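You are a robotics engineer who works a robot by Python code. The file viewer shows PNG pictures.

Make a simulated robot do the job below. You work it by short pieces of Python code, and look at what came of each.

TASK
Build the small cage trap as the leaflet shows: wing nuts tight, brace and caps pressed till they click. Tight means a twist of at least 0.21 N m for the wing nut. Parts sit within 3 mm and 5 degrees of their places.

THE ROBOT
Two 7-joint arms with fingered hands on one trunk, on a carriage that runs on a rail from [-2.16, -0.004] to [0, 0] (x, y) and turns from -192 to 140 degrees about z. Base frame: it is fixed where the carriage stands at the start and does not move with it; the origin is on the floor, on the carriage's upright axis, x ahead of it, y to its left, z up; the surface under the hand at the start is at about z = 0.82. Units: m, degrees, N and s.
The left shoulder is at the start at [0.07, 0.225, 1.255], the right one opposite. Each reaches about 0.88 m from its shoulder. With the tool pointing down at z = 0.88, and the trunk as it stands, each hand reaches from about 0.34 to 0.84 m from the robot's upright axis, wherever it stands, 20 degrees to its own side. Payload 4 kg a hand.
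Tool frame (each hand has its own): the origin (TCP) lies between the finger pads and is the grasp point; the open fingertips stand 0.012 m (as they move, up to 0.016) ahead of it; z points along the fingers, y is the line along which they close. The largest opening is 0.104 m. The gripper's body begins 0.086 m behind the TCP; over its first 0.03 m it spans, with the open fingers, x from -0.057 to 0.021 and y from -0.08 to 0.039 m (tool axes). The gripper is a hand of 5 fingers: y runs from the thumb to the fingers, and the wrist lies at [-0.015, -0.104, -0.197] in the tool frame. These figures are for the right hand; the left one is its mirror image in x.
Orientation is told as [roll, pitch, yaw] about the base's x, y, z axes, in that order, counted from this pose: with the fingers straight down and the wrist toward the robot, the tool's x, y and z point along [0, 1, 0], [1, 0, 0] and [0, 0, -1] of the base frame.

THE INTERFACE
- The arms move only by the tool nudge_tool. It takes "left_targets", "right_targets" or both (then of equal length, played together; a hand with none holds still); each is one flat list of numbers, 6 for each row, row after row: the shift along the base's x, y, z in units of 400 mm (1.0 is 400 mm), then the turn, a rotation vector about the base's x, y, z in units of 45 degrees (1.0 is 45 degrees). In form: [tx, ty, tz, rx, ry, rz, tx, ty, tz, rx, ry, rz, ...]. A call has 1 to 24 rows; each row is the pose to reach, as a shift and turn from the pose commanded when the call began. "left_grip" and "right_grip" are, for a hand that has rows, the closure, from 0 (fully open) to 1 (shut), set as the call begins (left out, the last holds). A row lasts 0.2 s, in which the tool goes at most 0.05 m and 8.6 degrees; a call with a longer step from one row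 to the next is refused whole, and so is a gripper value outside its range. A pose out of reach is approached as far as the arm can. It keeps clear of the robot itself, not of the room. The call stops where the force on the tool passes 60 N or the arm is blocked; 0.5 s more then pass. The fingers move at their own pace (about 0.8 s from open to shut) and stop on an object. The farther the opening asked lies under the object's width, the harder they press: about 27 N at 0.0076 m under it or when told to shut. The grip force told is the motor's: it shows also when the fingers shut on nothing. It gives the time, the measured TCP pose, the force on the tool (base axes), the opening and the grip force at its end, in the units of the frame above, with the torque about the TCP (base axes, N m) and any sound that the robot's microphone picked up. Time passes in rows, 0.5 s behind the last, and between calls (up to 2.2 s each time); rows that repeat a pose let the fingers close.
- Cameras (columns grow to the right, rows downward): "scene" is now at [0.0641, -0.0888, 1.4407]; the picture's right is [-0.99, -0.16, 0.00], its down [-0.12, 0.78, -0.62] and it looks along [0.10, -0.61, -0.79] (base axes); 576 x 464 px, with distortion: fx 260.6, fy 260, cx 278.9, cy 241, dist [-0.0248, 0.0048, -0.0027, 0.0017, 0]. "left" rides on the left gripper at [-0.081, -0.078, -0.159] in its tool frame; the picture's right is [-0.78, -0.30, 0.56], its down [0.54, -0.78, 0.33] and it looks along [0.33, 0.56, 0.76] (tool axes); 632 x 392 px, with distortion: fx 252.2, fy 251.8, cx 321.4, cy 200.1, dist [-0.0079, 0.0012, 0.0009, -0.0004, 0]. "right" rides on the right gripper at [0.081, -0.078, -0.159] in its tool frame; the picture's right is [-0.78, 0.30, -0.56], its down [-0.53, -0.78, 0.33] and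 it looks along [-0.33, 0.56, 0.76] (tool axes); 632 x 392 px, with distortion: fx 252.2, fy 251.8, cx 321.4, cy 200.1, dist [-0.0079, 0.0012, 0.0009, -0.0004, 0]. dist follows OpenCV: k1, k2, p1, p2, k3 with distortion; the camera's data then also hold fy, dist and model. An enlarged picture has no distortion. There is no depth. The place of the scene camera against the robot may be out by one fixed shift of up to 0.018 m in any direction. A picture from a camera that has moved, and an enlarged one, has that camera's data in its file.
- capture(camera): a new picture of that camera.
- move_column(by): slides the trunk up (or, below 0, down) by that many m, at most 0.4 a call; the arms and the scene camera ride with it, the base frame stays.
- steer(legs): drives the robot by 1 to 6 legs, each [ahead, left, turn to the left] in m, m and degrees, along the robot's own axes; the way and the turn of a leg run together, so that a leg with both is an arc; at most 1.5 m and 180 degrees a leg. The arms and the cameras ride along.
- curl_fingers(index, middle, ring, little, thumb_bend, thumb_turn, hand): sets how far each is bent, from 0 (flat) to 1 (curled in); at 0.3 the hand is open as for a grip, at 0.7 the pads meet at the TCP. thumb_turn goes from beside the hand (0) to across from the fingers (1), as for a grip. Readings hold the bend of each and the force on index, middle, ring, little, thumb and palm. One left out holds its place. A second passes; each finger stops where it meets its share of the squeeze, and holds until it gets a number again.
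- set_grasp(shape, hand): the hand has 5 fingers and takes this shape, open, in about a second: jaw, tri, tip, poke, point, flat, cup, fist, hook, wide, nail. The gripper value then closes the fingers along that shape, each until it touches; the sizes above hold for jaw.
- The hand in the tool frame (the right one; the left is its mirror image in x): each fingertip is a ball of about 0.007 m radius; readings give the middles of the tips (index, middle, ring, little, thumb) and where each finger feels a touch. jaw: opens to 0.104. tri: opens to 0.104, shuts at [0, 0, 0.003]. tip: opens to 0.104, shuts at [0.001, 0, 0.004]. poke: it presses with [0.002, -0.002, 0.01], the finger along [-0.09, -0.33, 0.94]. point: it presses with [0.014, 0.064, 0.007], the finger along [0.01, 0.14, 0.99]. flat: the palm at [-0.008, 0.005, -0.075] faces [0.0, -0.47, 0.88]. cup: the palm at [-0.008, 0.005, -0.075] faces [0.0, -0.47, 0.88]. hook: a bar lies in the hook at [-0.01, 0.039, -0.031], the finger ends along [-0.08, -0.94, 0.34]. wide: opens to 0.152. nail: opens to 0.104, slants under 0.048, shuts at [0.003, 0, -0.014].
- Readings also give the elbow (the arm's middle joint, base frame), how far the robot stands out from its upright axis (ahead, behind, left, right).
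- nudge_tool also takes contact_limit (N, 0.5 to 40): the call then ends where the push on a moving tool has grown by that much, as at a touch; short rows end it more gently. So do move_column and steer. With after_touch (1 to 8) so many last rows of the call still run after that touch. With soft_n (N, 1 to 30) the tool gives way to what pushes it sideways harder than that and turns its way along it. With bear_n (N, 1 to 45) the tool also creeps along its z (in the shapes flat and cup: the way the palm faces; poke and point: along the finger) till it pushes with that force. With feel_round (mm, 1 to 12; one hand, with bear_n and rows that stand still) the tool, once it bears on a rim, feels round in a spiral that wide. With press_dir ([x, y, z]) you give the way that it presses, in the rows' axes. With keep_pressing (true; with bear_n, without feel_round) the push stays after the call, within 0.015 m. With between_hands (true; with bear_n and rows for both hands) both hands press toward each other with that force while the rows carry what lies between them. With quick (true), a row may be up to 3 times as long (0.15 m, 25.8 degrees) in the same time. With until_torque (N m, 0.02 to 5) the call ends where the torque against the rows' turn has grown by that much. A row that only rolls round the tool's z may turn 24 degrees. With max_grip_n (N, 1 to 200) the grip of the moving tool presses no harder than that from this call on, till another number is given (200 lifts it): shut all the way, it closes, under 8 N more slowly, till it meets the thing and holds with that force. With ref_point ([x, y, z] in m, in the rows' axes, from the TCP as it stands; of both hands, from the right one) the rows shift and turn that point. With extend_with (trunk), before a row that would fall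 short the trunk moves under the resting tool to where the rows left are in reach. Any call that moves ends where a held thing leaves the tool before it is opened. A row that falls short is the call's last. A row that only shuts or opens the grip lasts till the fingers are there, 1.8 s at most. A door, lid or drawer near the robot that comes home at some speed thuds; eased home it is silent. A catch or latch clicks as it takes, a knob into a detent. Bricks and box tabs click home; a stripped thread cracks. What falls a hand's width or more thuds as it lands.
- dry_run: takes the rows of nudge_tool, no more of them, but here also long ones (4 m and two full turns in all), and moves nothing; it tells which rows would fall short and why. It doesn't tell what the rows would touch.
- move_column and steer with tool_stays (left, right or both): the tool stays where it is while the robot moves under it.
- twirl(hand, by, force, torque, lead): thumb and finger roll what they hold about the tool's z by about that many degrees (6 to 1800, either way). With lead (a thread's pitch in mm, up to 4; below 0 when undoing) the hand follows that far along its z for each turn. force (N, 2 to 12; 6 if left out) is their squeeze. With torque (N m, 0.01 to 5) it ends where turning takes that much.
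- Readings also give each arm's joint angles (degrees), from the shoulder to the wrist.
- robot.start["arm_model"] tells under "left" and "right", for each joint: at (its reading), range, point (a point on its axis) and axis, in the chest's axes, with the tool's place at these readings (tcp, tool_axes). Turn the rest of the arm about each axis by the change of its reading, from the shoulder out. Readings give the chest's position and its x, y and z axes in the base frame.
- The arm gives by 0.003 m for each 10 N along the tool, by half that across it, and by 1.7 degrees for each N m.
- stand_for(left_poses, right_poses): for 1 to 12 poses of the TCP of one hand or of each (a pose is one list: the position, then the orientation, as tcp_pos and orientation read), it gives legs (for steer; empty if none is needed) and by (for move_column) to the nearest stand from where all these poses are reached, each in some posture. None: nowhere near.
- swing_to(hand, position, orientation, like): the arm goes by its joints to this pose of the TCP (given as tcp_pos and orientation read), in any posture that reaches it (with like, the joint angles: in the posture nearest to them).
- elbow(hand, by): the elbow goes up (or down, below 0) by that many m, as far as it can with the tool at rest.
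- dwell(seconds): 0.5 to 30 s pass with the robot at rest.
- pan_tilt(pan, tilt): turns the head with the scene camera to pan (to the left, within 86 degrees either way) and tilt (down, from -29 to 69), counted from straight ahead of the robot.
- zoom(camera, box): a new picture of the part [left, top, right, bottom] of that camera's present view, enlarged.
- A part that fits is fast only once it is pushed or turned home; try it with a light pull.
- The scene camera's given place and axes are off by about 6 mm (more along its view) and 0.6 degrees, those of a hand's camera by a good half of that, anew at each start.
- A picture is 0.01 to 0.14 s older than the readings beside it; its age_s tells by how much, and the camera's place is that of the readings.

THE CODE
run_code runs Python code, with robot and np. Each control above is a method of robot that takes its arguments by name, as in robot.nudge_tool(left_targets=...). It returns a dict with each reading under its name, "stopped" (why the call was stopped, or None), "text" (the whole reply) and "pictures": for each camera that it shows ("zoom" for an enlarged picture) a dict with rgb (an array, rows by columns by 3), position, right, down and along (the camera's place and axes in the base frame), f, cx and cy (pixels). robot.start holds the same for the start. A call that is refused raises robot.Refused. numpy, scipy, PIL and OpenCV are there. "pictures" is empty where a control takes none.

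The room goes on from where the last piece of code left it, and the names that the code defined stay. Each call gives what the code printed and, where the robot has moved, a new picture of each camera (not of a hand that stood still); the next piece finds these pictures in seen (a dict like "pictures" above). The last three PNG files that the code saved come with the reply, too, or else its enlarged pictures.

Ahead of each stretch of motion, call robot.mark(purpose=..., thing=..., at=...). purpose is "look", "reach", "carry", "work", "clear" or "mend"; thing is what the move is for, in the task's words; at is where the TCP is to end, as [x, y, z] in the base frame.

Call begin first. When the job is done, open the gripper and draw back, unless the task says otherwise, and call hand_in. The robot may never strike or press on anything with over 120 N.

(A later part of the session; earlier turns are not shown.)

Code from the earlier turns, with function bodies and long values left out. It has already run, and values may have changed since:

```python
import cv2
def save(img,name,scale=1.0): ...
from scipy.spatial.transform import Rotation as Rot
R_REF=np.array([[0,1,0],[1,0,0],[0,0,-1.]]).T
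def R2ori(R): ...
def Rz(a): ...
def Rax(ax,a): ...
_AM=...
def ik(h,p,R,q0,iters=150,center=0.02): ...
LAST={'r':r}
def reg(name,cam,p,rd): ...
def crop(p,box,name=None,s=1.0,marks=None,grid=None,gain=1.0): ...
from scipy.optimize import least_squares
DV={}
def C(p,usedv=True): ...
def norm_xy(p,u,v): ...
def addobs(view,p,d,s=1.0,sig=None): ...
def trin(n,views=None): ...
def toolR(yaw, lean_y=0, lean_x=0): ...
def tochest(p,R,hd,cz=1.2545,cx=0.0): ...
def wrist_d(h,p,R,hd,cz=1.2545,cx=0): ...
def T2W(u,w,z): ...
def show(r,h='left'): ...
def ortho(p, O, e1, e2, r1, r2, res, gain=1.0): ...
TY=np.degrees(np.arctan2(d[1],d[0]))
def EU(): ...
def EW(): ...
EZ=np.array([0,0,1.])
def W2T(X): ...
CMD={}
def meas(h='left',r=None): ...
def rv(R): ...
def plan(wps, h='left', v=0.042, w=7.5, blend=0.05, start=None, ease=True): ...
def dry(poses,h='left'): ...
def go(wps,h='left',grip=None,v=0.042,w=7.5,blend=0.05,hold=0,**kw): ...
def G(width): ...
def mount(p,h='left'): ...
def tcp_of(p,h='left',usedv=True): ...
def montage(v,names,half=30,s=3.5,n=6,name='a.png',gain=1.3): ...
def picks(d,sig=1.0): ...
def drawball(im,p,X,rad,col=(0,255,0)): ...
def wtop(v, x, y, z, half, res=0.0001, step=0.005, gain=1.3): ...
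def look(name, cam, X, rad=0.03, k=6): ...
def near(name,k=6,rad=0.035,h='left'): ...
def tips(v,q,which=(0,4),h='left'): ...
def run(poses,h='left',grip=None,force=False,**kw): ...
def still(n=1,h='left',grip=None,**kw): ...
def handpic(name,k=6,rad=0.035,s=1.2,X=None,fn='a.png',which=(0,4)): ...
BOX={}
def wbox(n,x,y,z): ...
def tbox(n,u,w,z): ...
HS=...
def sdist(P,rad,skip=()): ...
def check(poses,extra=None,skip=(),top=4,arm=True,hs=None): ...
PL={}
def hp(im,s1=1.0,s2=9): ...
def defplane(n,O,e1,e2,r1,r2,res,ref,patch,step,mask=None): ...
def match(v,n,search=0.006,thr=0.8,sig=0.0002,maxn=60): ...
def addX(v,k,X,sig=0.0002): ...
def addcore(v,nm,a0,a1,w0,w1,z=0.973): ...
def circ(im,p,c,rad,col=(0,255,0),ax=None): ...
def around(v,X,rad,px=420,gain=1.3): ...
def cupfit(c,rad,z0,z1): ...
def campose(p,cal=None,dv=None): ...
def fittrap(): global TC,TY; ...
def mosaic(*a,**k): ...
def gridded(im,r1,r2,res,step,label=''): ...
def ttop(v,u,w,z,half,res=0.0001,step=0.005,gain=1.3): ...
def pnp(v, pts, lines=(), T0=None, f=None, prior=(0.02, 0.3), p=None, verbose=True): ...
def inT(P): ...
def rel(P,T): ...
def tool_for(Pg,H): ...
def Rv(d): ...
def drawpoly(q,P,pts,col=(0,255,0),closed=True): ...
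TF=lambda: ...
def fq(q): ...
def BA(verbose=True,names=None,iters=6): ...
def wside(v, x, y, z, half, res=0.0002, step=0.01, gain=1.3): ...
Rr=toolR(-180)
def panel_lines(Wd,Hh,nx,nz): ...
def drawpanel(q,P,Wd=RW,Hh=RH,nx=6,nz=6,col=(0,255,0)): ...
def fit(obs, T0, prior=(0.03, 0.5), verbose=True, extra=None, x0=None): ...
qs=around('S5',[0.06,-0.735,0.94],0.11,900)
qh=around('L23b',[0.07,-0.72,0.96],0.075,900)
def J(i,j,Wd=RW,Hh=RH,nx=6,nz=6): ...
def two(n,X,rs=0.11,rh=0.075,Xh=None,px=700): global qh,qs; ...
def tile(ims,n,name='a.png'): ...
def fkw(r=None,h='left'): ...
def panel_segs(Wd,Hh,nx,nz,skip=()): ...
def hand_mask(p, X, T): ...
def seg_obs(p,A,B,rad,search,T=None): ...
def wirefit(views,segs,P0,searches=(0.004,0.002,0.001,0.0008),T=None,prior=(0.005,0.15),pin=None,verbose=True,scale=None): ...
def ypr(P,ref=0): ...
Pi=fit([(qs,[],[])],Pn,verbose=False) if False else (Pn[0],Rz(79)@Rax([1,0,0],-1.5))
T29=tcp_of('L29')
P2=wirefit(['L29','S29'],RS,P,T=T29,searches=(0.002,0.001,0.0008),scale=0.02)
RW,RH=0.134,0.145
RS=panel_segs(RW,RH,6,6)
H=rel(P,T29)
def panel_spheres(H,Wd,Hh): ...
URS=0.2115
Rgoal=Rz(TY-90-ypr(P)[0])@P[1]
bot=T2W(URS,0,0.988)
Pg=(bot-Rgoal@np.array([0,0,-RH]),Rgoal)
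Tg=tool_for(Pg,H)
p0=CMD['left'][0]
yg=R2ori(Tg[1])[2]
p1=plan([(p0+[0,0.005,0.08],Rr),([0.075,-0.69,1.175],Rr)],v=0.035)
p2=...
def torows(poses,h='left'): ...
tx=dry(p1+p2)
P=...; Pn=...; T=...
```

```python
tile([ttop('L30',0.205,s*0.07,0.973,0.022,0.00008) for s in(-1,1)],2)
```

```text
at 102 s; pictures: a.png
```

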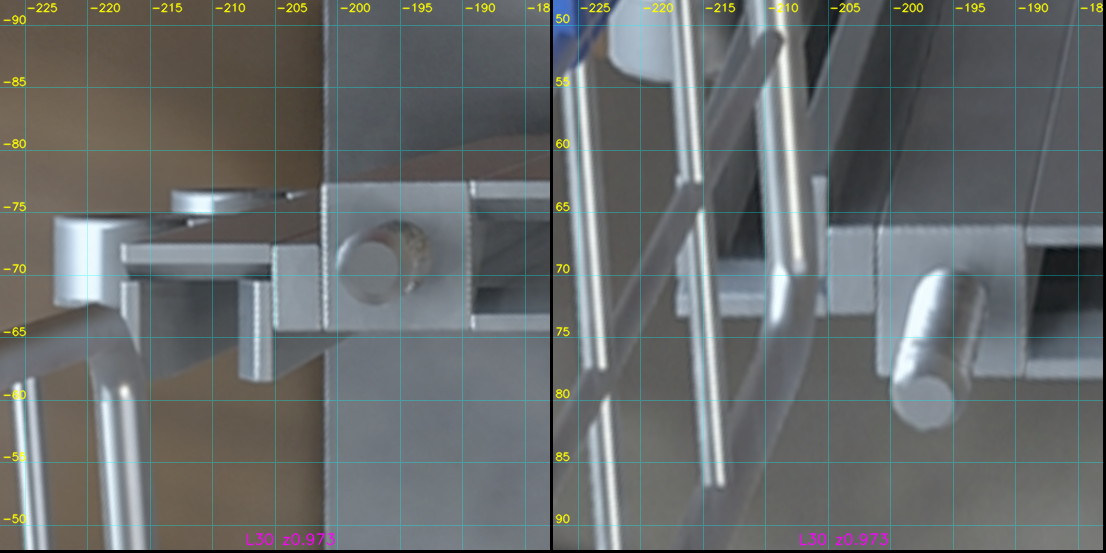

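```python
def Bc(P,Hh):return P[0]+P[1]@np.array([0,0,-Hh])
def aim_panel(P,T,yaw_goal,bot,Hh):
    H=rel(P,T);Rg=Rz(yaw_goal-ypr(P)[0])@P[1];return tool_for((bot-Rg@np.array([0,0,-Hh]),Rg),H),H
def rebase(T,h='left'):
    # measured pose becomes the base for the next shifts
    CMD[h]=(T[0].copy(),T[1].copy())
Tg,H=aim_panel(P,T,TY-90,T2W(0.2111,0.0003,0.9785),RH);rebase(T)
r=go([(Tg[0],Tg[1],0.005)],w=2)
def panel_now(name,segs,Hh,Wd,box=[260,100,560,392],k=5):
    global T,P
    mosaic(name,'left',box,k);T=tcp_of(name);Pn=(T[0]+T[1]@H[0],T[1]@H[1]);P=wirefit([name],segs,Pn,T=T,searches=(0.004,0.003,0.002,0.001,0.0008))
    print('top',W2T(P[0]),'ypr',ypr(P,TY),'in tool',rel(P,T)[0],'corners',[W2T(P[0]+P[1]@np.array([s*Wd/2,0,-Hh])) for s in(1,-1)])
panel_now('L31',RS,RH,RW)
tile([ttop('L31',0.205,s*0.07,0.973,0.018,0.00008) for s in(-1,1)],2)
```

```text
t 103.2 stop: None | p [0.8209, -0.4727, 1.1269] o [0.3, 0.2, 17.8] F [0.3, -0.2, -1.5] T [0.04, -0.01, -0.02] w 0.0 gf 6.3 ff [5.6, 0.0, 0.0, 0.0, 5.3, 0.0] q [112.3, 96.5, -85.4, 37.1, 32.8, -88.4, 64.1] cz 1.2597 | left joints allow a turn about the tool's z of: [80.0, -10.0]
   meas-cmd mm [-1.3 -1.   2.9] deg [0.17 0.12 0.17]
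wirefit n 60 inl 47 med mm 0.08 sd [0.18 0.19 0.56 0.09 0.07 0.09] 
top [0.2203 0.0005 1.1251] ypr [-89.55  -0.21  -3.59] in tool [-0.0019  0.0009  0.0007] corners [array([ 0.2118, -0.0672,  0.9806]), array([0.2107, 0.0668, 0.9801])]
at 103 s; pictures: scene, left, a.png
```

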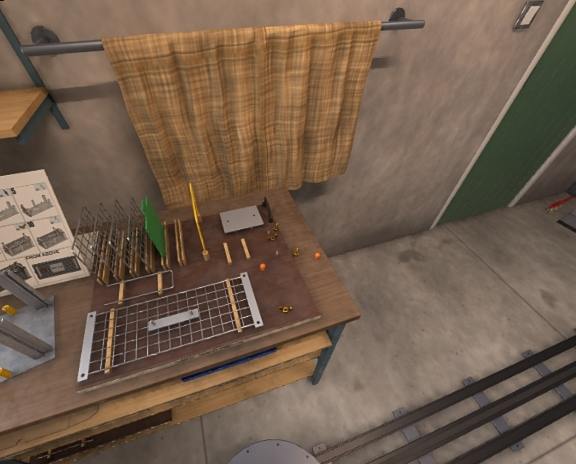

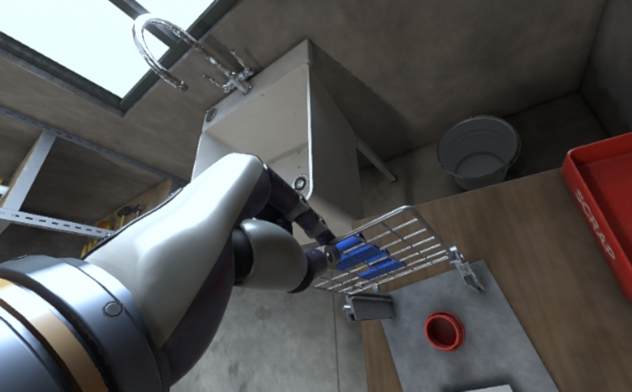

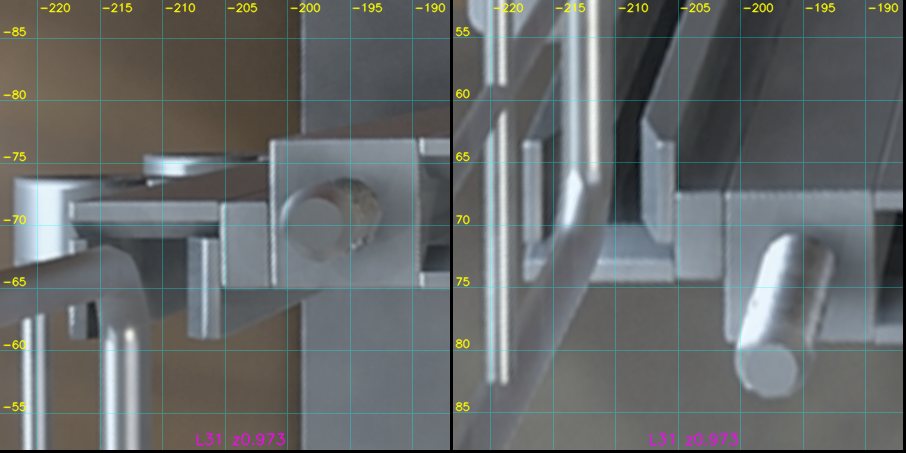

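```python
def slide(T,P,top_goal,dz_in=0.024,lim=4.0,v=0.008,lat=None,extra=0.001):
    # straight down until the corners are in, then upright and down to the seat
    rebase(T);d=top_goal-P[0];lat=np.zeros(3) if lat is None else lat
    a=T[0]+lat+[0,0,-0.006];b=T[0]+lat+[0,0,-dz_in];c=T[0]+[d[0],d[1],-dz_in-0.03];e=T[0]+d-[0,0,extra]
    return go([(a,None,0.005),(b,None,0.006),(c,None,v),(e+[0,0,0.01],None,v*1.3),(e,None,0.005)],blend=0.004,contact_limit=lim)
r=slide(T,P,T2W(0.2113,0.0012,0.970),lat=EW()*0.0012)
print(r['left_fingertips'])
mosaic('L32','left',[260,100,560,392],4);q=around('L32',T2W(0.21,0,0.93),0.1,800);save(q['rgb'],'a.png');print(W2T(tcp_of('L32')[0]))
```

```text
t 110.3 stop: None | p [0.8123, -0.4731, 0.9715] o [0.2, 0.2, 17.8] F [0.6, 0.1, 2.0] T [0.0, -0.03, 0.0] w 0.0 gf 5.9 ff [5.4, 0.1, 0.0, 0.0, 5.5, 0.0] q [114.0, 99.0, -127.7, 39.3, 61.2, -69.3, 81.6] cz 1.257 | left joints allow a turn about the tool's z of: [90.0, -10.0]
   meas-cmd mm [-0.4  1.5  1.8] deg [-0.03  0.09 -0.02]
[[-0.0017, 0.0067, 0.0039], [0.0076, -0.0027, -0.058], [0.025, -0.0047, -0.0658], [0.0365, -0.006, -0.0713], [-0.0004, -0.0069, 0.0043]]
[0.2114 0.0033 0.9715]
at 110 s; pictures: scene, left, a.png
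```

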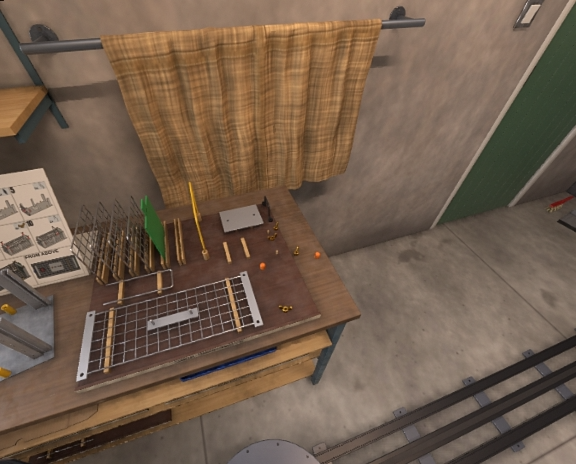

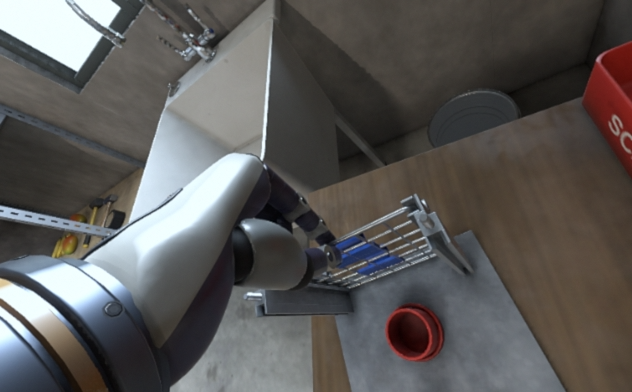

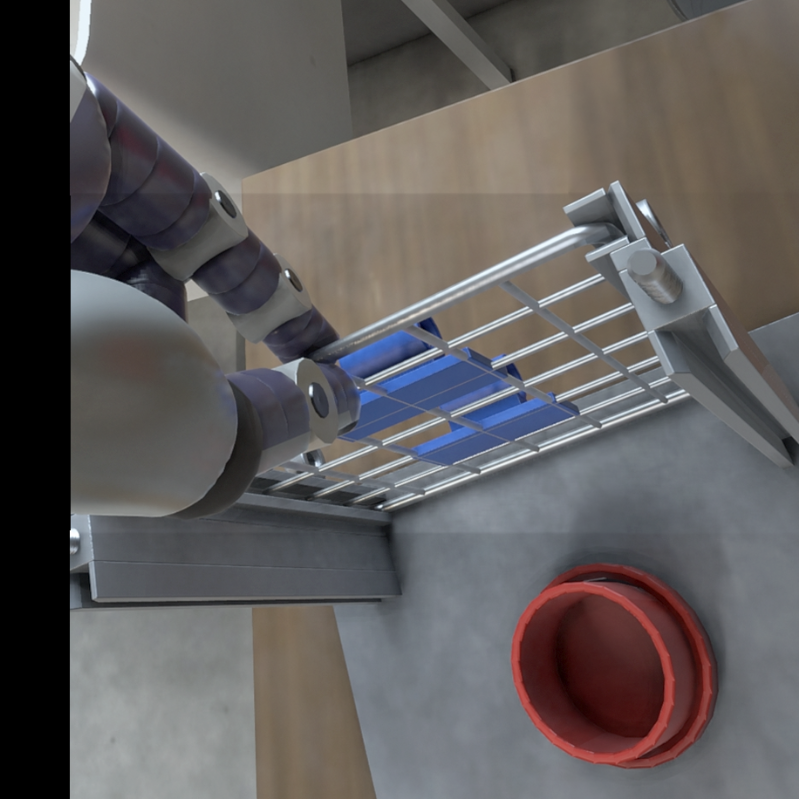

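```python
tile([wtop('L21',0.12,-0.60,0.842,(0.05,0.065),0.00018,0.005),wtop('S4',0.175,-0.60,0.842,(0.105,0.065),0.0003,0.01)],2,'a.png')
def tside(v,w,u,z,half,res=0.0001,step=0.005,gain=1.3):
    hu,hz=half;p=C(v);r1=(-u-hu,-u+hu);r2=(-z-hz,-z+hz)
    return gridded(ortho(p,T2W(0,w,0),-EU(),-EZ,r1,r2,res,gain),r1,r2,res,step,p['name']+' w%.3f'%w)
tile([tside(v,w,0.218,0.895,(0.02,0.048),0.00014) for v,w in(('S1',0.075),('S0b',0.075),('S1',-0.064),('L1',-0.064))]+[ttop('L30',0.22,s*0.068,0.923,(0.012,0.012),0.00008) for s in(-1,1)],6,'b.png')
im=ortho(C('L1'),PL['lf']['O'],PL['lf']['e1'],PL['lf']['e2'],(-0.135,-0.07),(-0.078,-0.014),0.00009,1.3)
im2=ortho(C('L7'),PL['lf']['O'],PL['lf']['e1'],PL['lf']['e2'],(-0.255,-0.19),(-0.078,-0.014),0.00009,1.3)
tile([im,im2],2,'c.png')
```

```text
at 110 s; pictures: a.png, b.png, c.png
```

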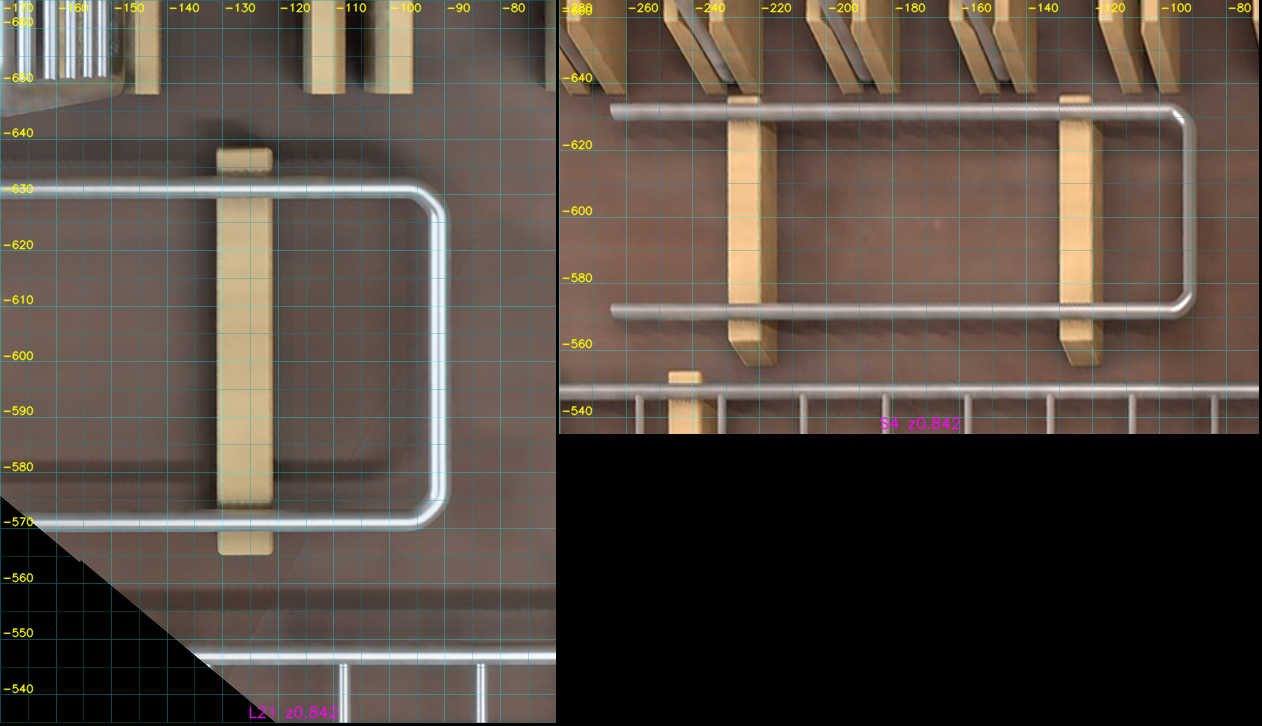

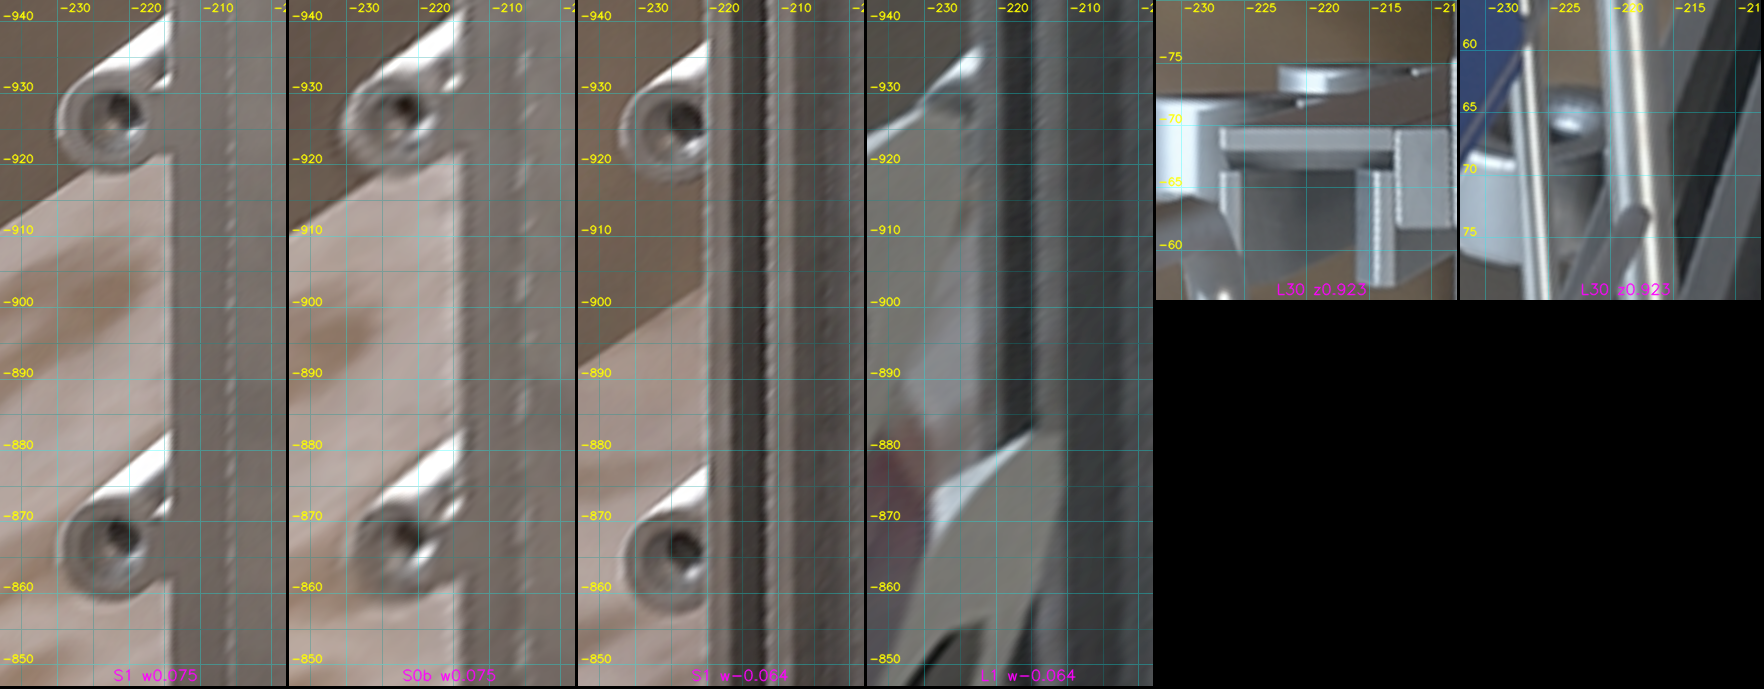

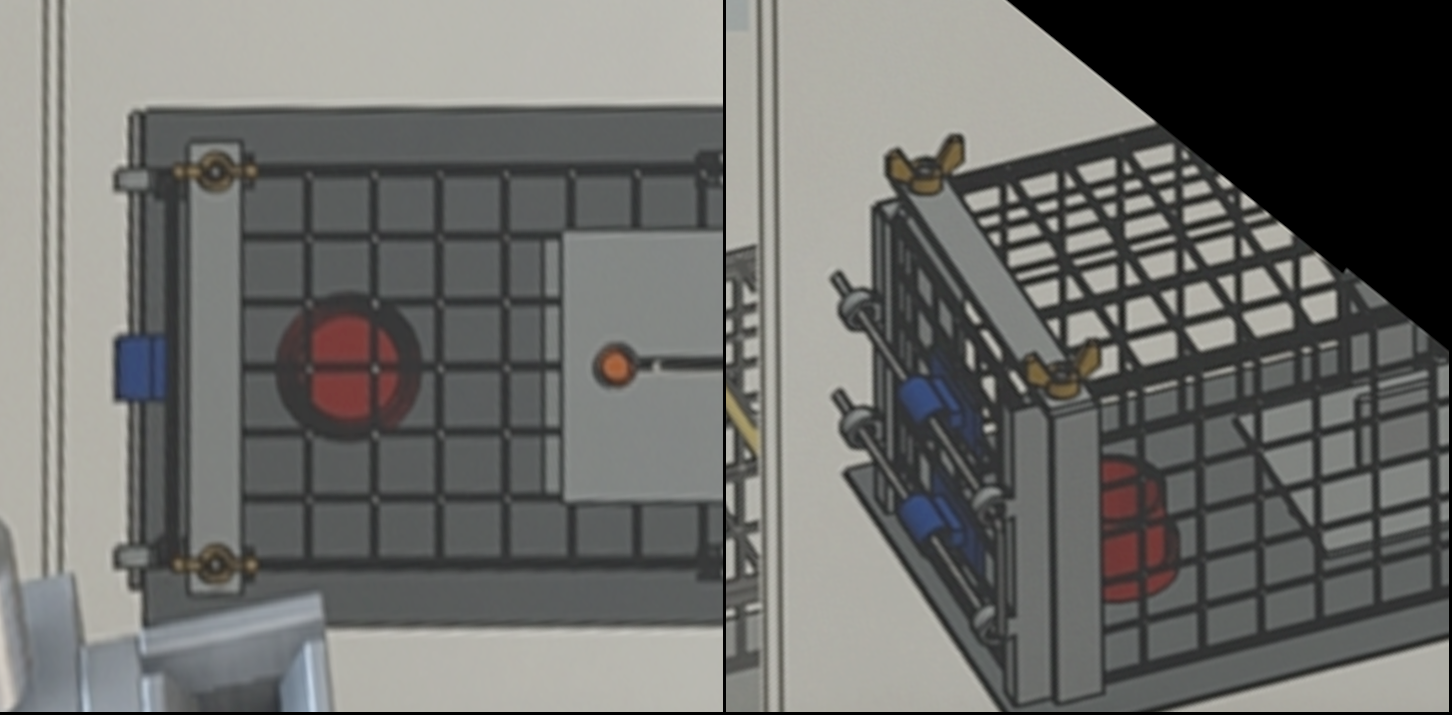

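```python
def ikw(p,R,q0,it=150,c=0.01):
    r=LAST['r'];Q=np.array(r['chest axes']).T;cc=np.array(r['chest position']);return ik('left',Q.T@(p-cc),Q.T@R,q0,iters=it,center=c)
def toolP(yaw,phi,lean=0):return Rz(yaw)@R_REF@Rax([1,0,0],phi)@Rax([0,1,0],lean)
Rins=toolP(TY+90,90);print(np.round(Rz(TY).T@Rins,2))
pg=np.array([0.099,-0.6007,0.8455]);Rpk=toolR(-90,30)
q=np.array([90,60,-100,100,60,-60,40.])
q,e1,e2=ikw(pg,Rpk,q);print(np.round(q),e1,e2);check([(pg,Rpk)],skip=('tray','table'))
rng=np.random.default_rng(0)
for w_ in(0.26,0.08):
    seen_=[]
    for k in range(14):
        q0=rng.uniform(_AM['left']['rng'][:,0]*0.8,_AM['left']['rng'][:,1]*0.8);qq_,e1,e2=ikw(T2W(0.2235,w_,0.893),Rins,q0)
        if e1<1e-3 and e2<0.5 and all(np.abs(qq_-s).max()>25 for s in seen_):seen_.append(qq_);print(w_,np.round(qq_))
```

```text
[[-1.  0. -0.]
 [ 0.  0. -1.]
 [ 0. -1. -0.]]
[ 65.  45. -98. 101.  26. -94.  80.] 1.3395846047146026e-08 4.853674061265166e-06
clear mm: [(10.4, 'roof', 'tip_', 0), (24.4, 'door', 'rpip', 0), (27.9, 'pan3', 'lpip', 0), (46.7, 'brace', 'palm', 0)] | rows 1 ik err 0.0000 q_end [  88.   37. -130.  101.   41.  -82.   97.]
0.26 [-41.  23. 105.  54. -94.  76. -82.]
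0.26 [ -40.   73. -106.   54.  -56.  -91.   45.]
0.26 [-46.  22.  96.  54.  97. -70.  97.]
0.26 [ 160.  145.  -39.   54. -139.   97.  -93.]
0.26 [161. 144. -37.  54.  39. -97.  87.]
0.08 [ 142.   99.   97.   42.  104.   66. -124.]
0.08 [-25.  41. 100.  42.  70. -68. 102.]
0.08 [ 134.  138. -108.   42.  -68.   52.  -78.]
0.08 [-41.  41.  78.  42. 102. -55. 103.]
0.08 [-40.  41.  79.  42. -80.  56. -77.]
at 110 s; pictures: none, as the robot has not moved
```

```python
p0,R0c=CMD['left']
pre=[(p0+[-0.02,0,0.07],R0c),(np.array([0.55,-0.5,1.06]),toolR(-30)),(np.array([0.25,-0.56,1.05]),toolR(-80,10)),(pg+[-0.03,0.02,0.1],Rpk),(pg,Rpk),(pg+[-0.02,0.05,0.19],Rpk),(np.array([0.12,-0.54,1.07]),toolR(-90))]
def trace(poses,hd=None):
    r=LAST['r'];Q=np.array(r['chest axes']).T if hd is None else Rz(hd);cc=np.array(r['chest position']);q=np.array(r['left_joint angles']);prev=CMD['left']
    for p,R in poses:
        for t in np.linspace(0,1,6)[1:]:
            q,e1,e2=ik('left',Q.T@(prev[0]+(p-prev[0])*t-cc),Q.T@Rot.from_rotvec(rv(R@prev[1].T)*t).as_matrix()@prev[1],q,iters=45,center=0.01)
        prev=(p,R);print(np.round(p,2),np.round(q),round(e1*1000,1),round(e2,1))
mid=[(np.array([0.35,-0.50,1.17]),toolP(-50,20)),(np.array([0.55,-0.40,1.17]),toolP(0,37)),(np.array([0.66,-0.30,1.13]),toolP(50,45)),(np.array([0.74,-0.24,1.05]),toolP(90,65)),(T2W(0.2235,0.26,0.93),Rins),(T2W(0.2235,0.25,0.893),Rins),(T2W(0.2235,0.16,0.893),Rins),(T2W(0.2235,0.075,0.893),Rins)]
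print(dry(pre+mid));trace(pre+mid)
```

```text
every row is in reach
left fingertips at the last pose, as now bent (base frame): [[0.814, -0.405, 0.887], [0.791, -0.345, 0.896], [0.773, -0.342, 0.897], [0.76, -0.339, 0.899], [0.813, -0.405, 0.9]]
[ 0.79 -0.47  1.04] [ 93. 103. -96.  51.  55. -81.  82.] 0.0 0.0
[ 0.55 -0.5   1.06] [ 80. 121. -85. 112.  57. -76.  80.] 0.0 0.0
[ 0.25 -0.56  1.05] [ 70.  90. -72. 131.  51. -86.  72.] 0.0 0.0
[ 0.07 -0.58  0.95] [  72.   45.  -92.  112.   34. -107.   78.] 0.0 0.0
[ 0.1  -0.6   0.85] [ 65.  45. -98. 101.  26. -94.  80.] 0.0 0.0
[ 0.08 -0.55  1.04] [  93.   48. -102.  122.   51. -111.   83.] 0.0 0.0
[ 0.12 -0.54  1.07] [ 95.  77. -93. 135.  55. -85.  82.] 0.0 0.0
[ 0.35 -0.5   1.17] [  93.  102.  -67.  117.   84. -109.   73.] 0.0 0.0
[ 0.55 -0.4   1.17] [ 66. 131. -64.  93. 106. -96.  78.] 0.0 0.0
[ 0.66 -0.3   1.13] [ 73. 144. -81.  82. 112. -89. 102.] 0.0 0.0
[ 0.74 -0.24  1.05] [ 136.  145.  -61.   76.   59. -112.  117.] 0.0 0.0
[ 0.77 -0.22  0.93] [ 160.  145.  -40.   60.   43. -100.   93.] 0.0 0.0
[ 0.77 -0.23  0.89] [160. 145. -41.  54.  42. -95.  88.] 0.0 0.0
[ 0.79 -0.32  0.89] [161. 144. -58.  51.  51. -83.  96.] 0.0 0.0
[ 0.81 -0.4   0.89] [155. 138. -80.  41.  70. -68. 102.] 0.0 0.0
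at 110 s; pictures: scene
```

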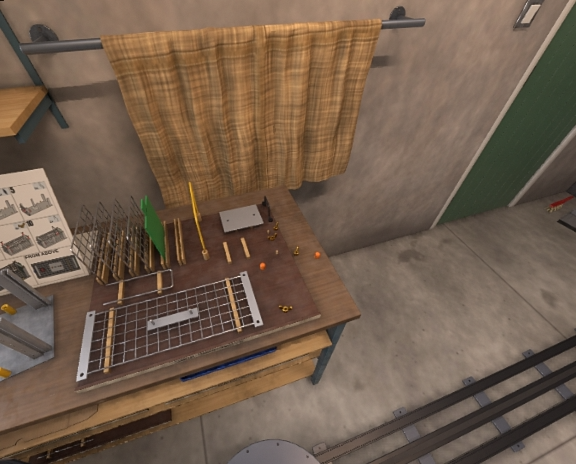

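```python
tbox('rearpanel',(0.209,0.232),(-0.07,0.07),(0.82,0.972))
p0,R0c=CMD['left']
robot.mark(purpose="clear",thing="rear panel",at=(p0+[-0.02,0,0.07]).tolist())
r=run([CMD['left']]+plan([(p0+[0,0,0.03],None,0.015),(p0+[-0.015,0,0.065],None,0.03)]),grip=G(0.022))
mosaic('L33','left',[260,100,632,392],4)
robot.mark(purpose="reach",thing="U pin",at=pg.tolist())
ps=plan([([0.55,-0.5,1.07],toolR(-25)),([0.25,-0.56,1.04],toolR(-80,18)),(pg+[-0.035,0.02,0.11],Rpk),(pg+[-0.008,0.002,0.028],Rpk,0.03)],v=0.055,w=8.5,blend=0.05)
check(ps,skip=('tray','table'))
r=run(ps,grip=G(0.068),quick=True);print(r['left_fingertips'])
mosaic('L34','left',[230,100,520,392],5);t,R=tcp_of('L34');print(t,meas()[0],fkw()[0])
tile([around('L34',pg+[0.0,0,0.01],0.06,600)['rgb'],wtop('L34',0.11,-0.60,0.842,(0.04,0.06),0.0002,0.005)],2)
```

```text
t 112.8 stop: None | p [0.7963, -0.4752, 1.0375] o [-0.1, 0.1, 18.0] F [-0.6, 0.7, 0.0] T [-0.04, 0.05, 0.02] w 0.0228 gf 0.1 ff [0.0, 0.1, 0.1, 0.1, 0.0, 0.0] q [110.7, 103.4, -104.7, 49.6, 46.8, -83.2, 78.8] cz 1.257 | left joints allow a turn about the tool's z of: [100.0, -20.0]
   meas-cmd mm [-1.4 -0.6  2.8] deg [-0.28 -0.1   0.18]
clear mm: [(27.8, 'door', 'rpip', 19), (28.1, 'roof', 'ttip', 19), (35.7, 'pan3', 'lpip', 19), (36.1, 'brace', 'palm', 17)] | rows 20 ik err 0.0000 q_end [  73.   45. -104.  104.   32.  -95.   83.]
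t 117.3 stop: None | p [0.0913, -0.5983, 0.8729] o [29.8, 0.3, -90.0] F [0.5, 0.2, -0.4] T [-0.01, 0.01, -0.01] w 0.0697 gf 0.0 ff [0.0, 0.1, 0.0, 0.1, 0.1, 0.0] q [83.5, 41.9, -118.8, 104.0, 38.7, -89.2, 90.1] cz 1.2591 | left joints allow a turn about the tool's z of: [230.0, -100.0]
   meas-cmd mm [ 0.3  0.4 -0.6] deg [0.3 0.2 0. ]
[[0.0002, 0.0414, 0.0032], [0.0082, -0.0046, -0.0482], [0.0254, -0.0076, -0.0553], [0.0373, -0.0092, -0.062], [0.0003, -0.0418, 0.003]]
[ 0.0909 -0.5999  0.8723] [ 0.0913 -0.5983  0.8729] [ 0.0918 -0.5999  0.8735]
at 117 s; pictures: scene, left, a.png
```

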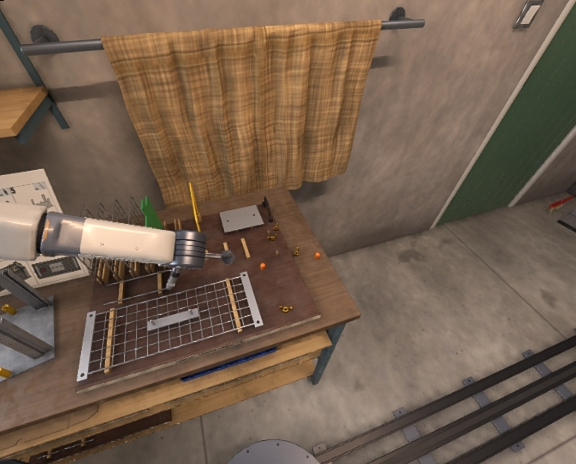

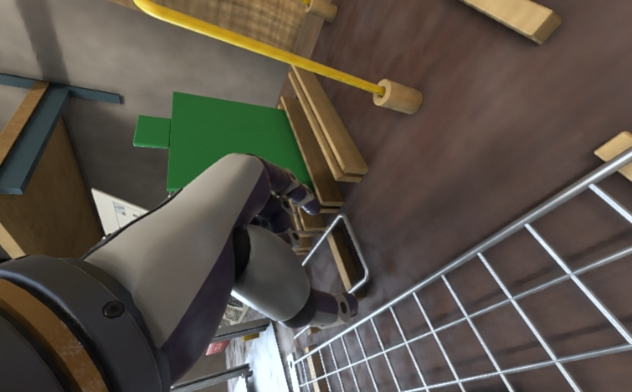

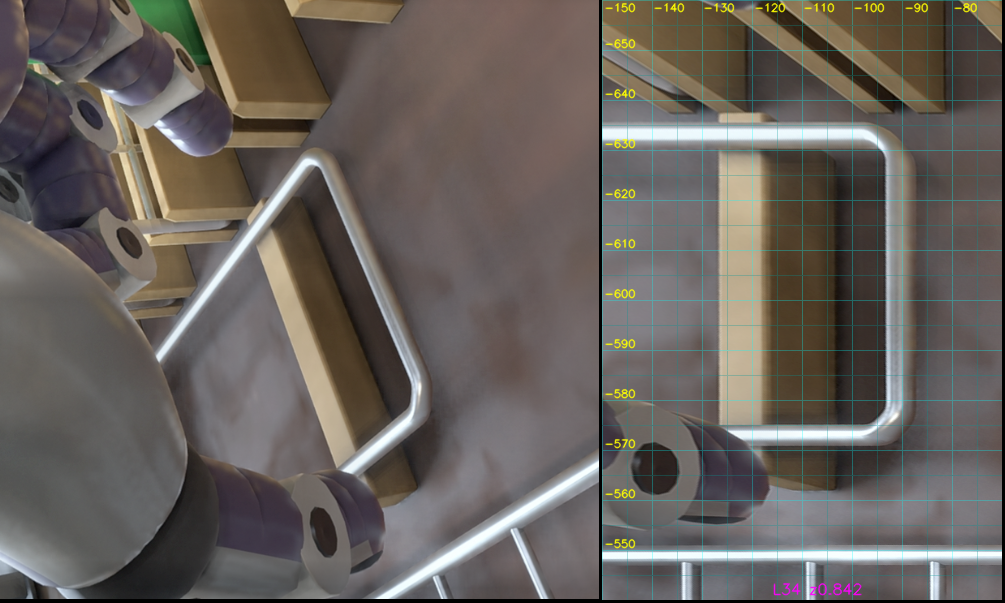

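```python
CMD['left']=(np.array([0.0912,-0.5985,0.8728]),Rpk)
pg=np.array([0.0982,-0.6007,0.8452])
r=go([(pg+[-0.003,0,0.012],Rpk,0.01),(pg,Rpk,0.005)],grip=G(0.0645),blend=0.004,contact_limit=6);print(r['left_fingertips'])
r=still(1,grip=1.0,max_grip_n=5);print(r['left_fingertips'])
look('L35','left',pg,0.06,5);t,R=tcp_of('L35');print(t,meas()[0],fkw()[0])
q=around('L35',pg,0.055,800);tips('L35',q);save(q['rgb'],'a.png')
```

```text
t 119.1 stop: None | p [0.0973, -0.6014, 0.8461] o [29.9, 0.2, -90.0] F [0.1, 0.2, 0.5] T [-0.03, 0.02, 0.01] w 0.066 gf 0.2 ff [0.3, 0.0, 0.0, 0.0, 0.0, 0.1] q [80.4, 41.4, -119.3, 101.1, 36.4, -86.9, 91.0] cz 1.2591 | left joints allow a turn about the tool's z of: [220.0, -100.0]
   meas-cmd mm [-0.9 -0.7  0.9] deg [0.2 0.1 0. ]
[[0.0002, 0.0395, 0.0039], [0.0086, -0.0039, -0.0475], [0.0241, -0.0068, -0.0555], [0.0364, -0.0086, -0.0619], [0.0007, -0.0402, 0.0039]]
t 120.3 stop: None | p [0.0974, -0.6012, 0.8458] o [29.8, 0.3, -90.0] F [0.3, -0.3, -0.7] T [0.02, -0.02, -0.01] w 0.0623 gf 5.0 ff [3.6, 0.1, 0.0, 0.1, 3.7, 0.0] q [80.4, 41.4, -119.3, 101.1, 36.4, -86.9, 91.0] cz 1.2591 | left joints allow a turn about the tool's z of: [220.0, -100.0]
   meas-cmd mm [-0.8 -0.5  0.6] deg [0.3 0.2 0. ]
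[[0.0004, 0.037, 0.0036], [0.0089, -0.0038, -0.0527], [0.025, -0.0069, -0.0609], [0.0368, -0.007, -0.0655], [0.001, -0.0388, 0.0037]]
[ 0.0969 -0.6018  0.8468] [ 0.0974 -0.6012  0.8458] [ 0.0978 -0.6021  0.8473]
at 120 s; pictures: scene, left, a.png
```

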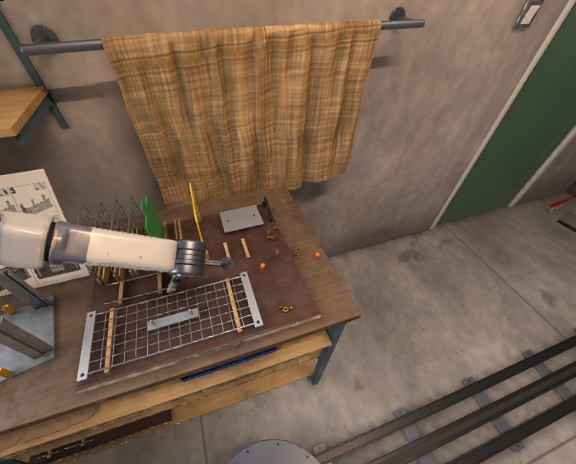

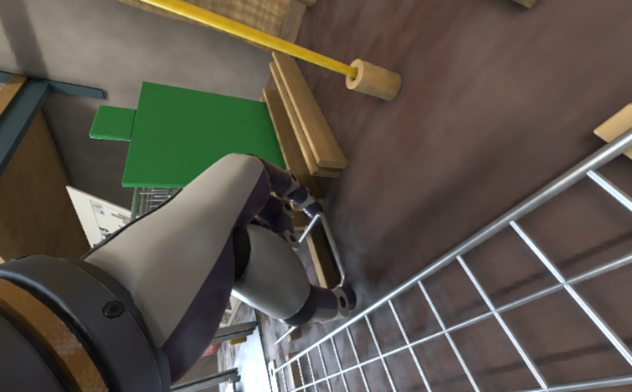

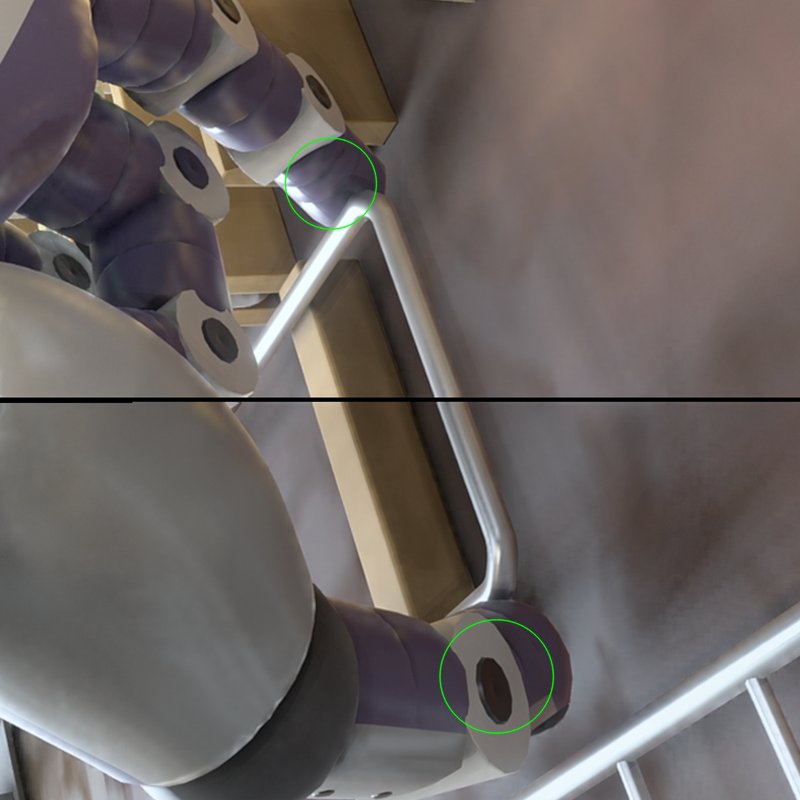

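```python
robot.mark(purpose="carry",thing="U pin",at=T2W(0.2235,0.25,0.893).tolist())
r=go([(pg+[-0.002,0.002,0.05],Rpk,0.012)]);print(r['left_fingertips'])
look('S36','scene',[0.17,-0.6,0.87],0.1,6);q=around('S36',[0.17,-0.6,0.87],0.12,900);save(q['rgb'],'a.png')
```

```text
t 121.9 stop: None | p [0.0946, -0.5985, 0.8958] o [29.8, 0.2, -90.0] F [0.0, -0.4, 0.0] T [0.01, 0.03, 0.0] w 0.0621 gf 4.8 ff [3.6, 0.0, 0.0, 0.0, 3.6, 0.0] q [86.3, 44.0, -118.0, 107.1, 40.2, -90.9, 88.4] cz 1.2561 | left joints allow a turn about the tool's z of: [230.0, -100.0]
   meas-cmd mm [-1.6  0.2  0.6] deg [0.2 0.2 0. ]
[[-0.0005, 0.0372, 0.0035], [0.0089, -0.0033, -0.0572], [0.0252, -0.0058, -0.0633], [0.0378, -0.0065, -0.0691], [0.001, -0.0388, 0.0037]]
at 122 s; pictures: scene, left, a.png
```

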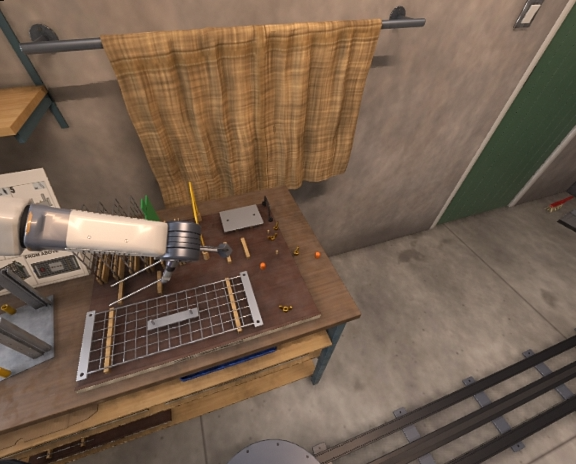

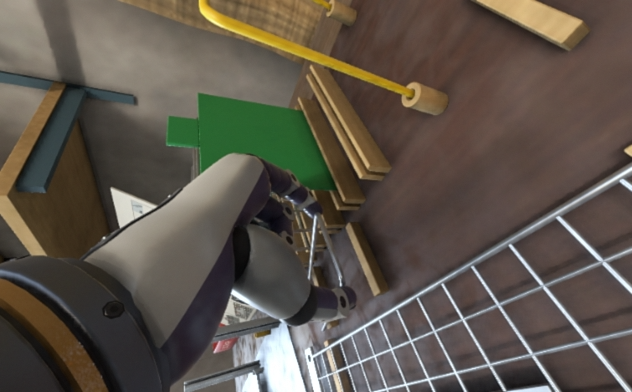

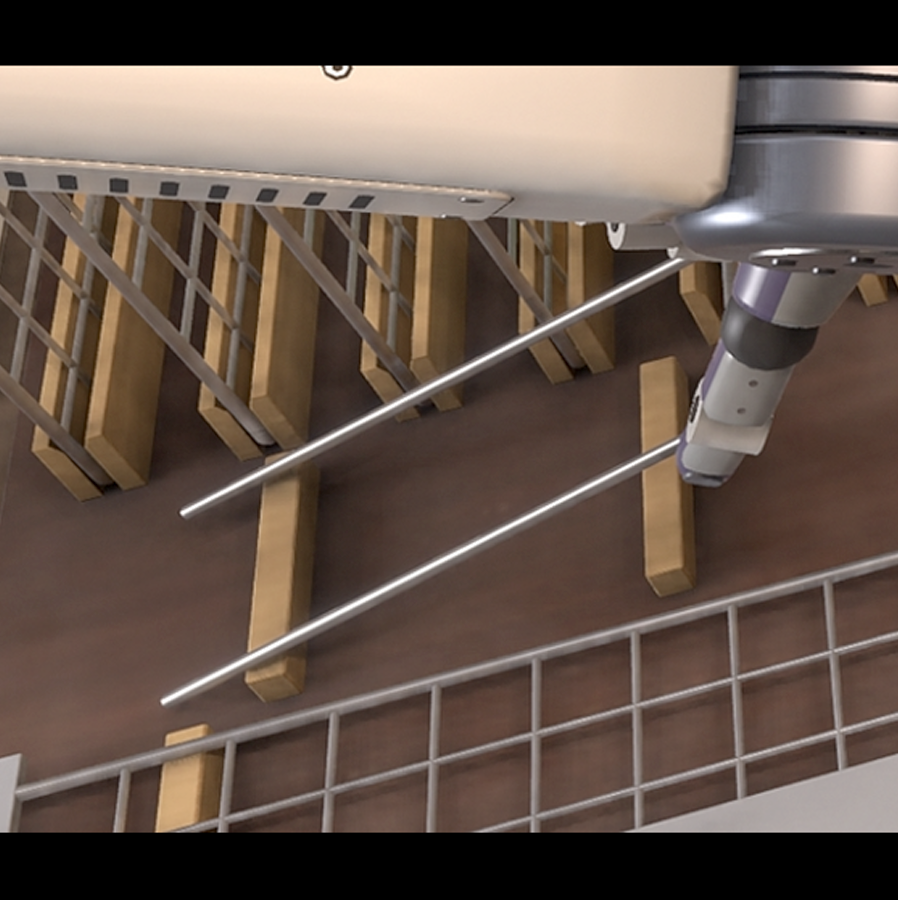

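```python
ps=plan([([0.10,-0.596,0.97],Rpk,0.02),([0.165,-0.594,1.02],toolR(-90,20),0.02),([0.175,-0.594,1.04],toolR(-90,12),0.015)],blend=0.025);check(ps,skip=('tray','table'))
r=run(ps);print(r['left_fingertips'])
two('37',[0.18,-0.594,0.95],Xh=[0.18,-0.594,0.95],rs=0.13,rh=0.1);tile([qs['rgb'],qh['rgb']],2)
```

```text
clear mm: [(27.0, 'door', 'rpip', 0), (30.9, 'pan3', 'lpip', 1), (45.7, 'brace', 'palm', 0), (52.3, 'roof', 'ttip', 0)] | rows 11 ik err 0.0000 q_end [  96.   76. -100.  125.   50.  -84.   71.]
t 123.3 stop: stopped in row 6 (left hand): the held thing left the tool; the commanded pose is now the measured one | p [0.1008, -0.5988, 0.9538] o [29.6, 0.3, -90.0] F [0.0, -0.7, -0.6] T [0.01, 0.05, -0.01] w 0.0352 gf 0.1 ff [0.0, 0.0, 0.1, 0.1, 0.0, 0.1] q [92.3, 47.5, -115.9, 112.3, 44.2, -94.4, 84.8] cz 1.2596 | left joints allow a turn about the tool's z of: [230.0, -100.0] / stopped in row 6 (left hand): the held thing left the tool; the commanded pose is now the measured one
[[-0.0007, 0.025, 0.0038], [0.0089, -0.0041, -0.0476], [0.025, -0.0064, -0.0552], [0.0369, -0.0079, -0.0616], [-0.0001, -0.026, 0.0036]]
at 124 s; pictures: scene, left, a.png
```

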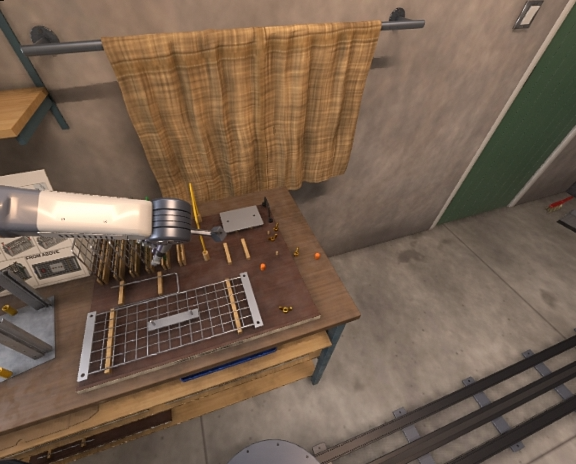

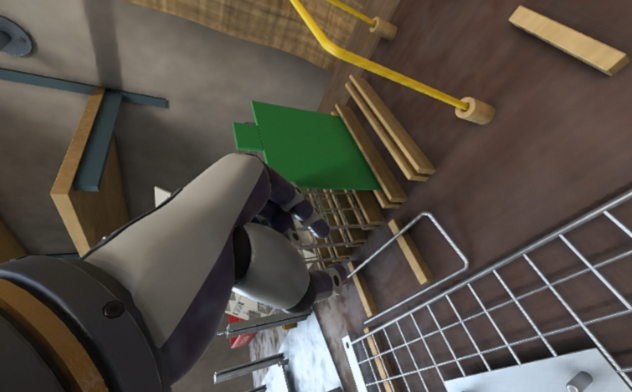

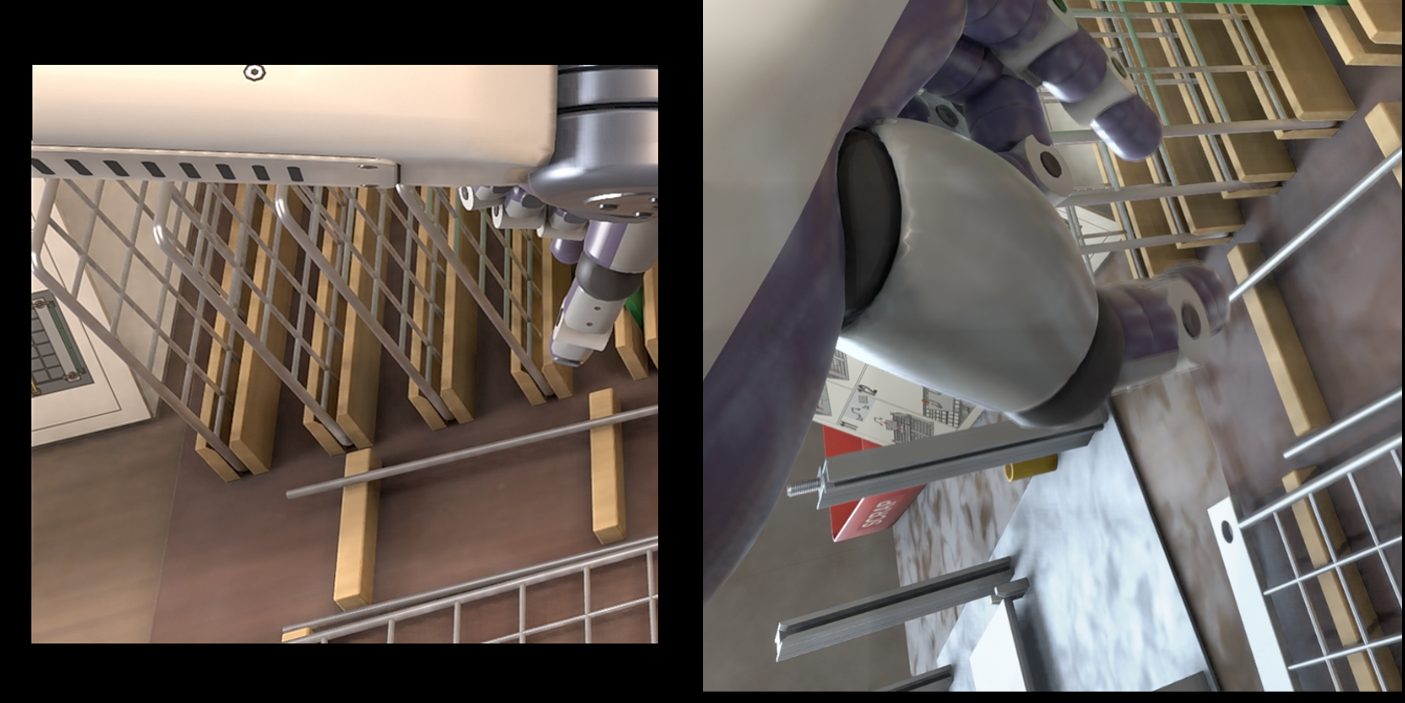

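```python
mosaic('S38','scene',[95,255,200,320],6);mosaic('L38','left',[330,150,560,360],5)
qs=around('S38',[0.165,-0.59,0.84],0.11,1100);qs['rgb']=qs['rgb'][250:850];qs['cy']-=250;save(qs['rgb'],'a.png')
qh=around('L38',[0.12,-0.585,0.835],0.085,800);save(qh['rgb'],'b.png')
```

```text
at 124 s; pictures: a.png, b.png
```

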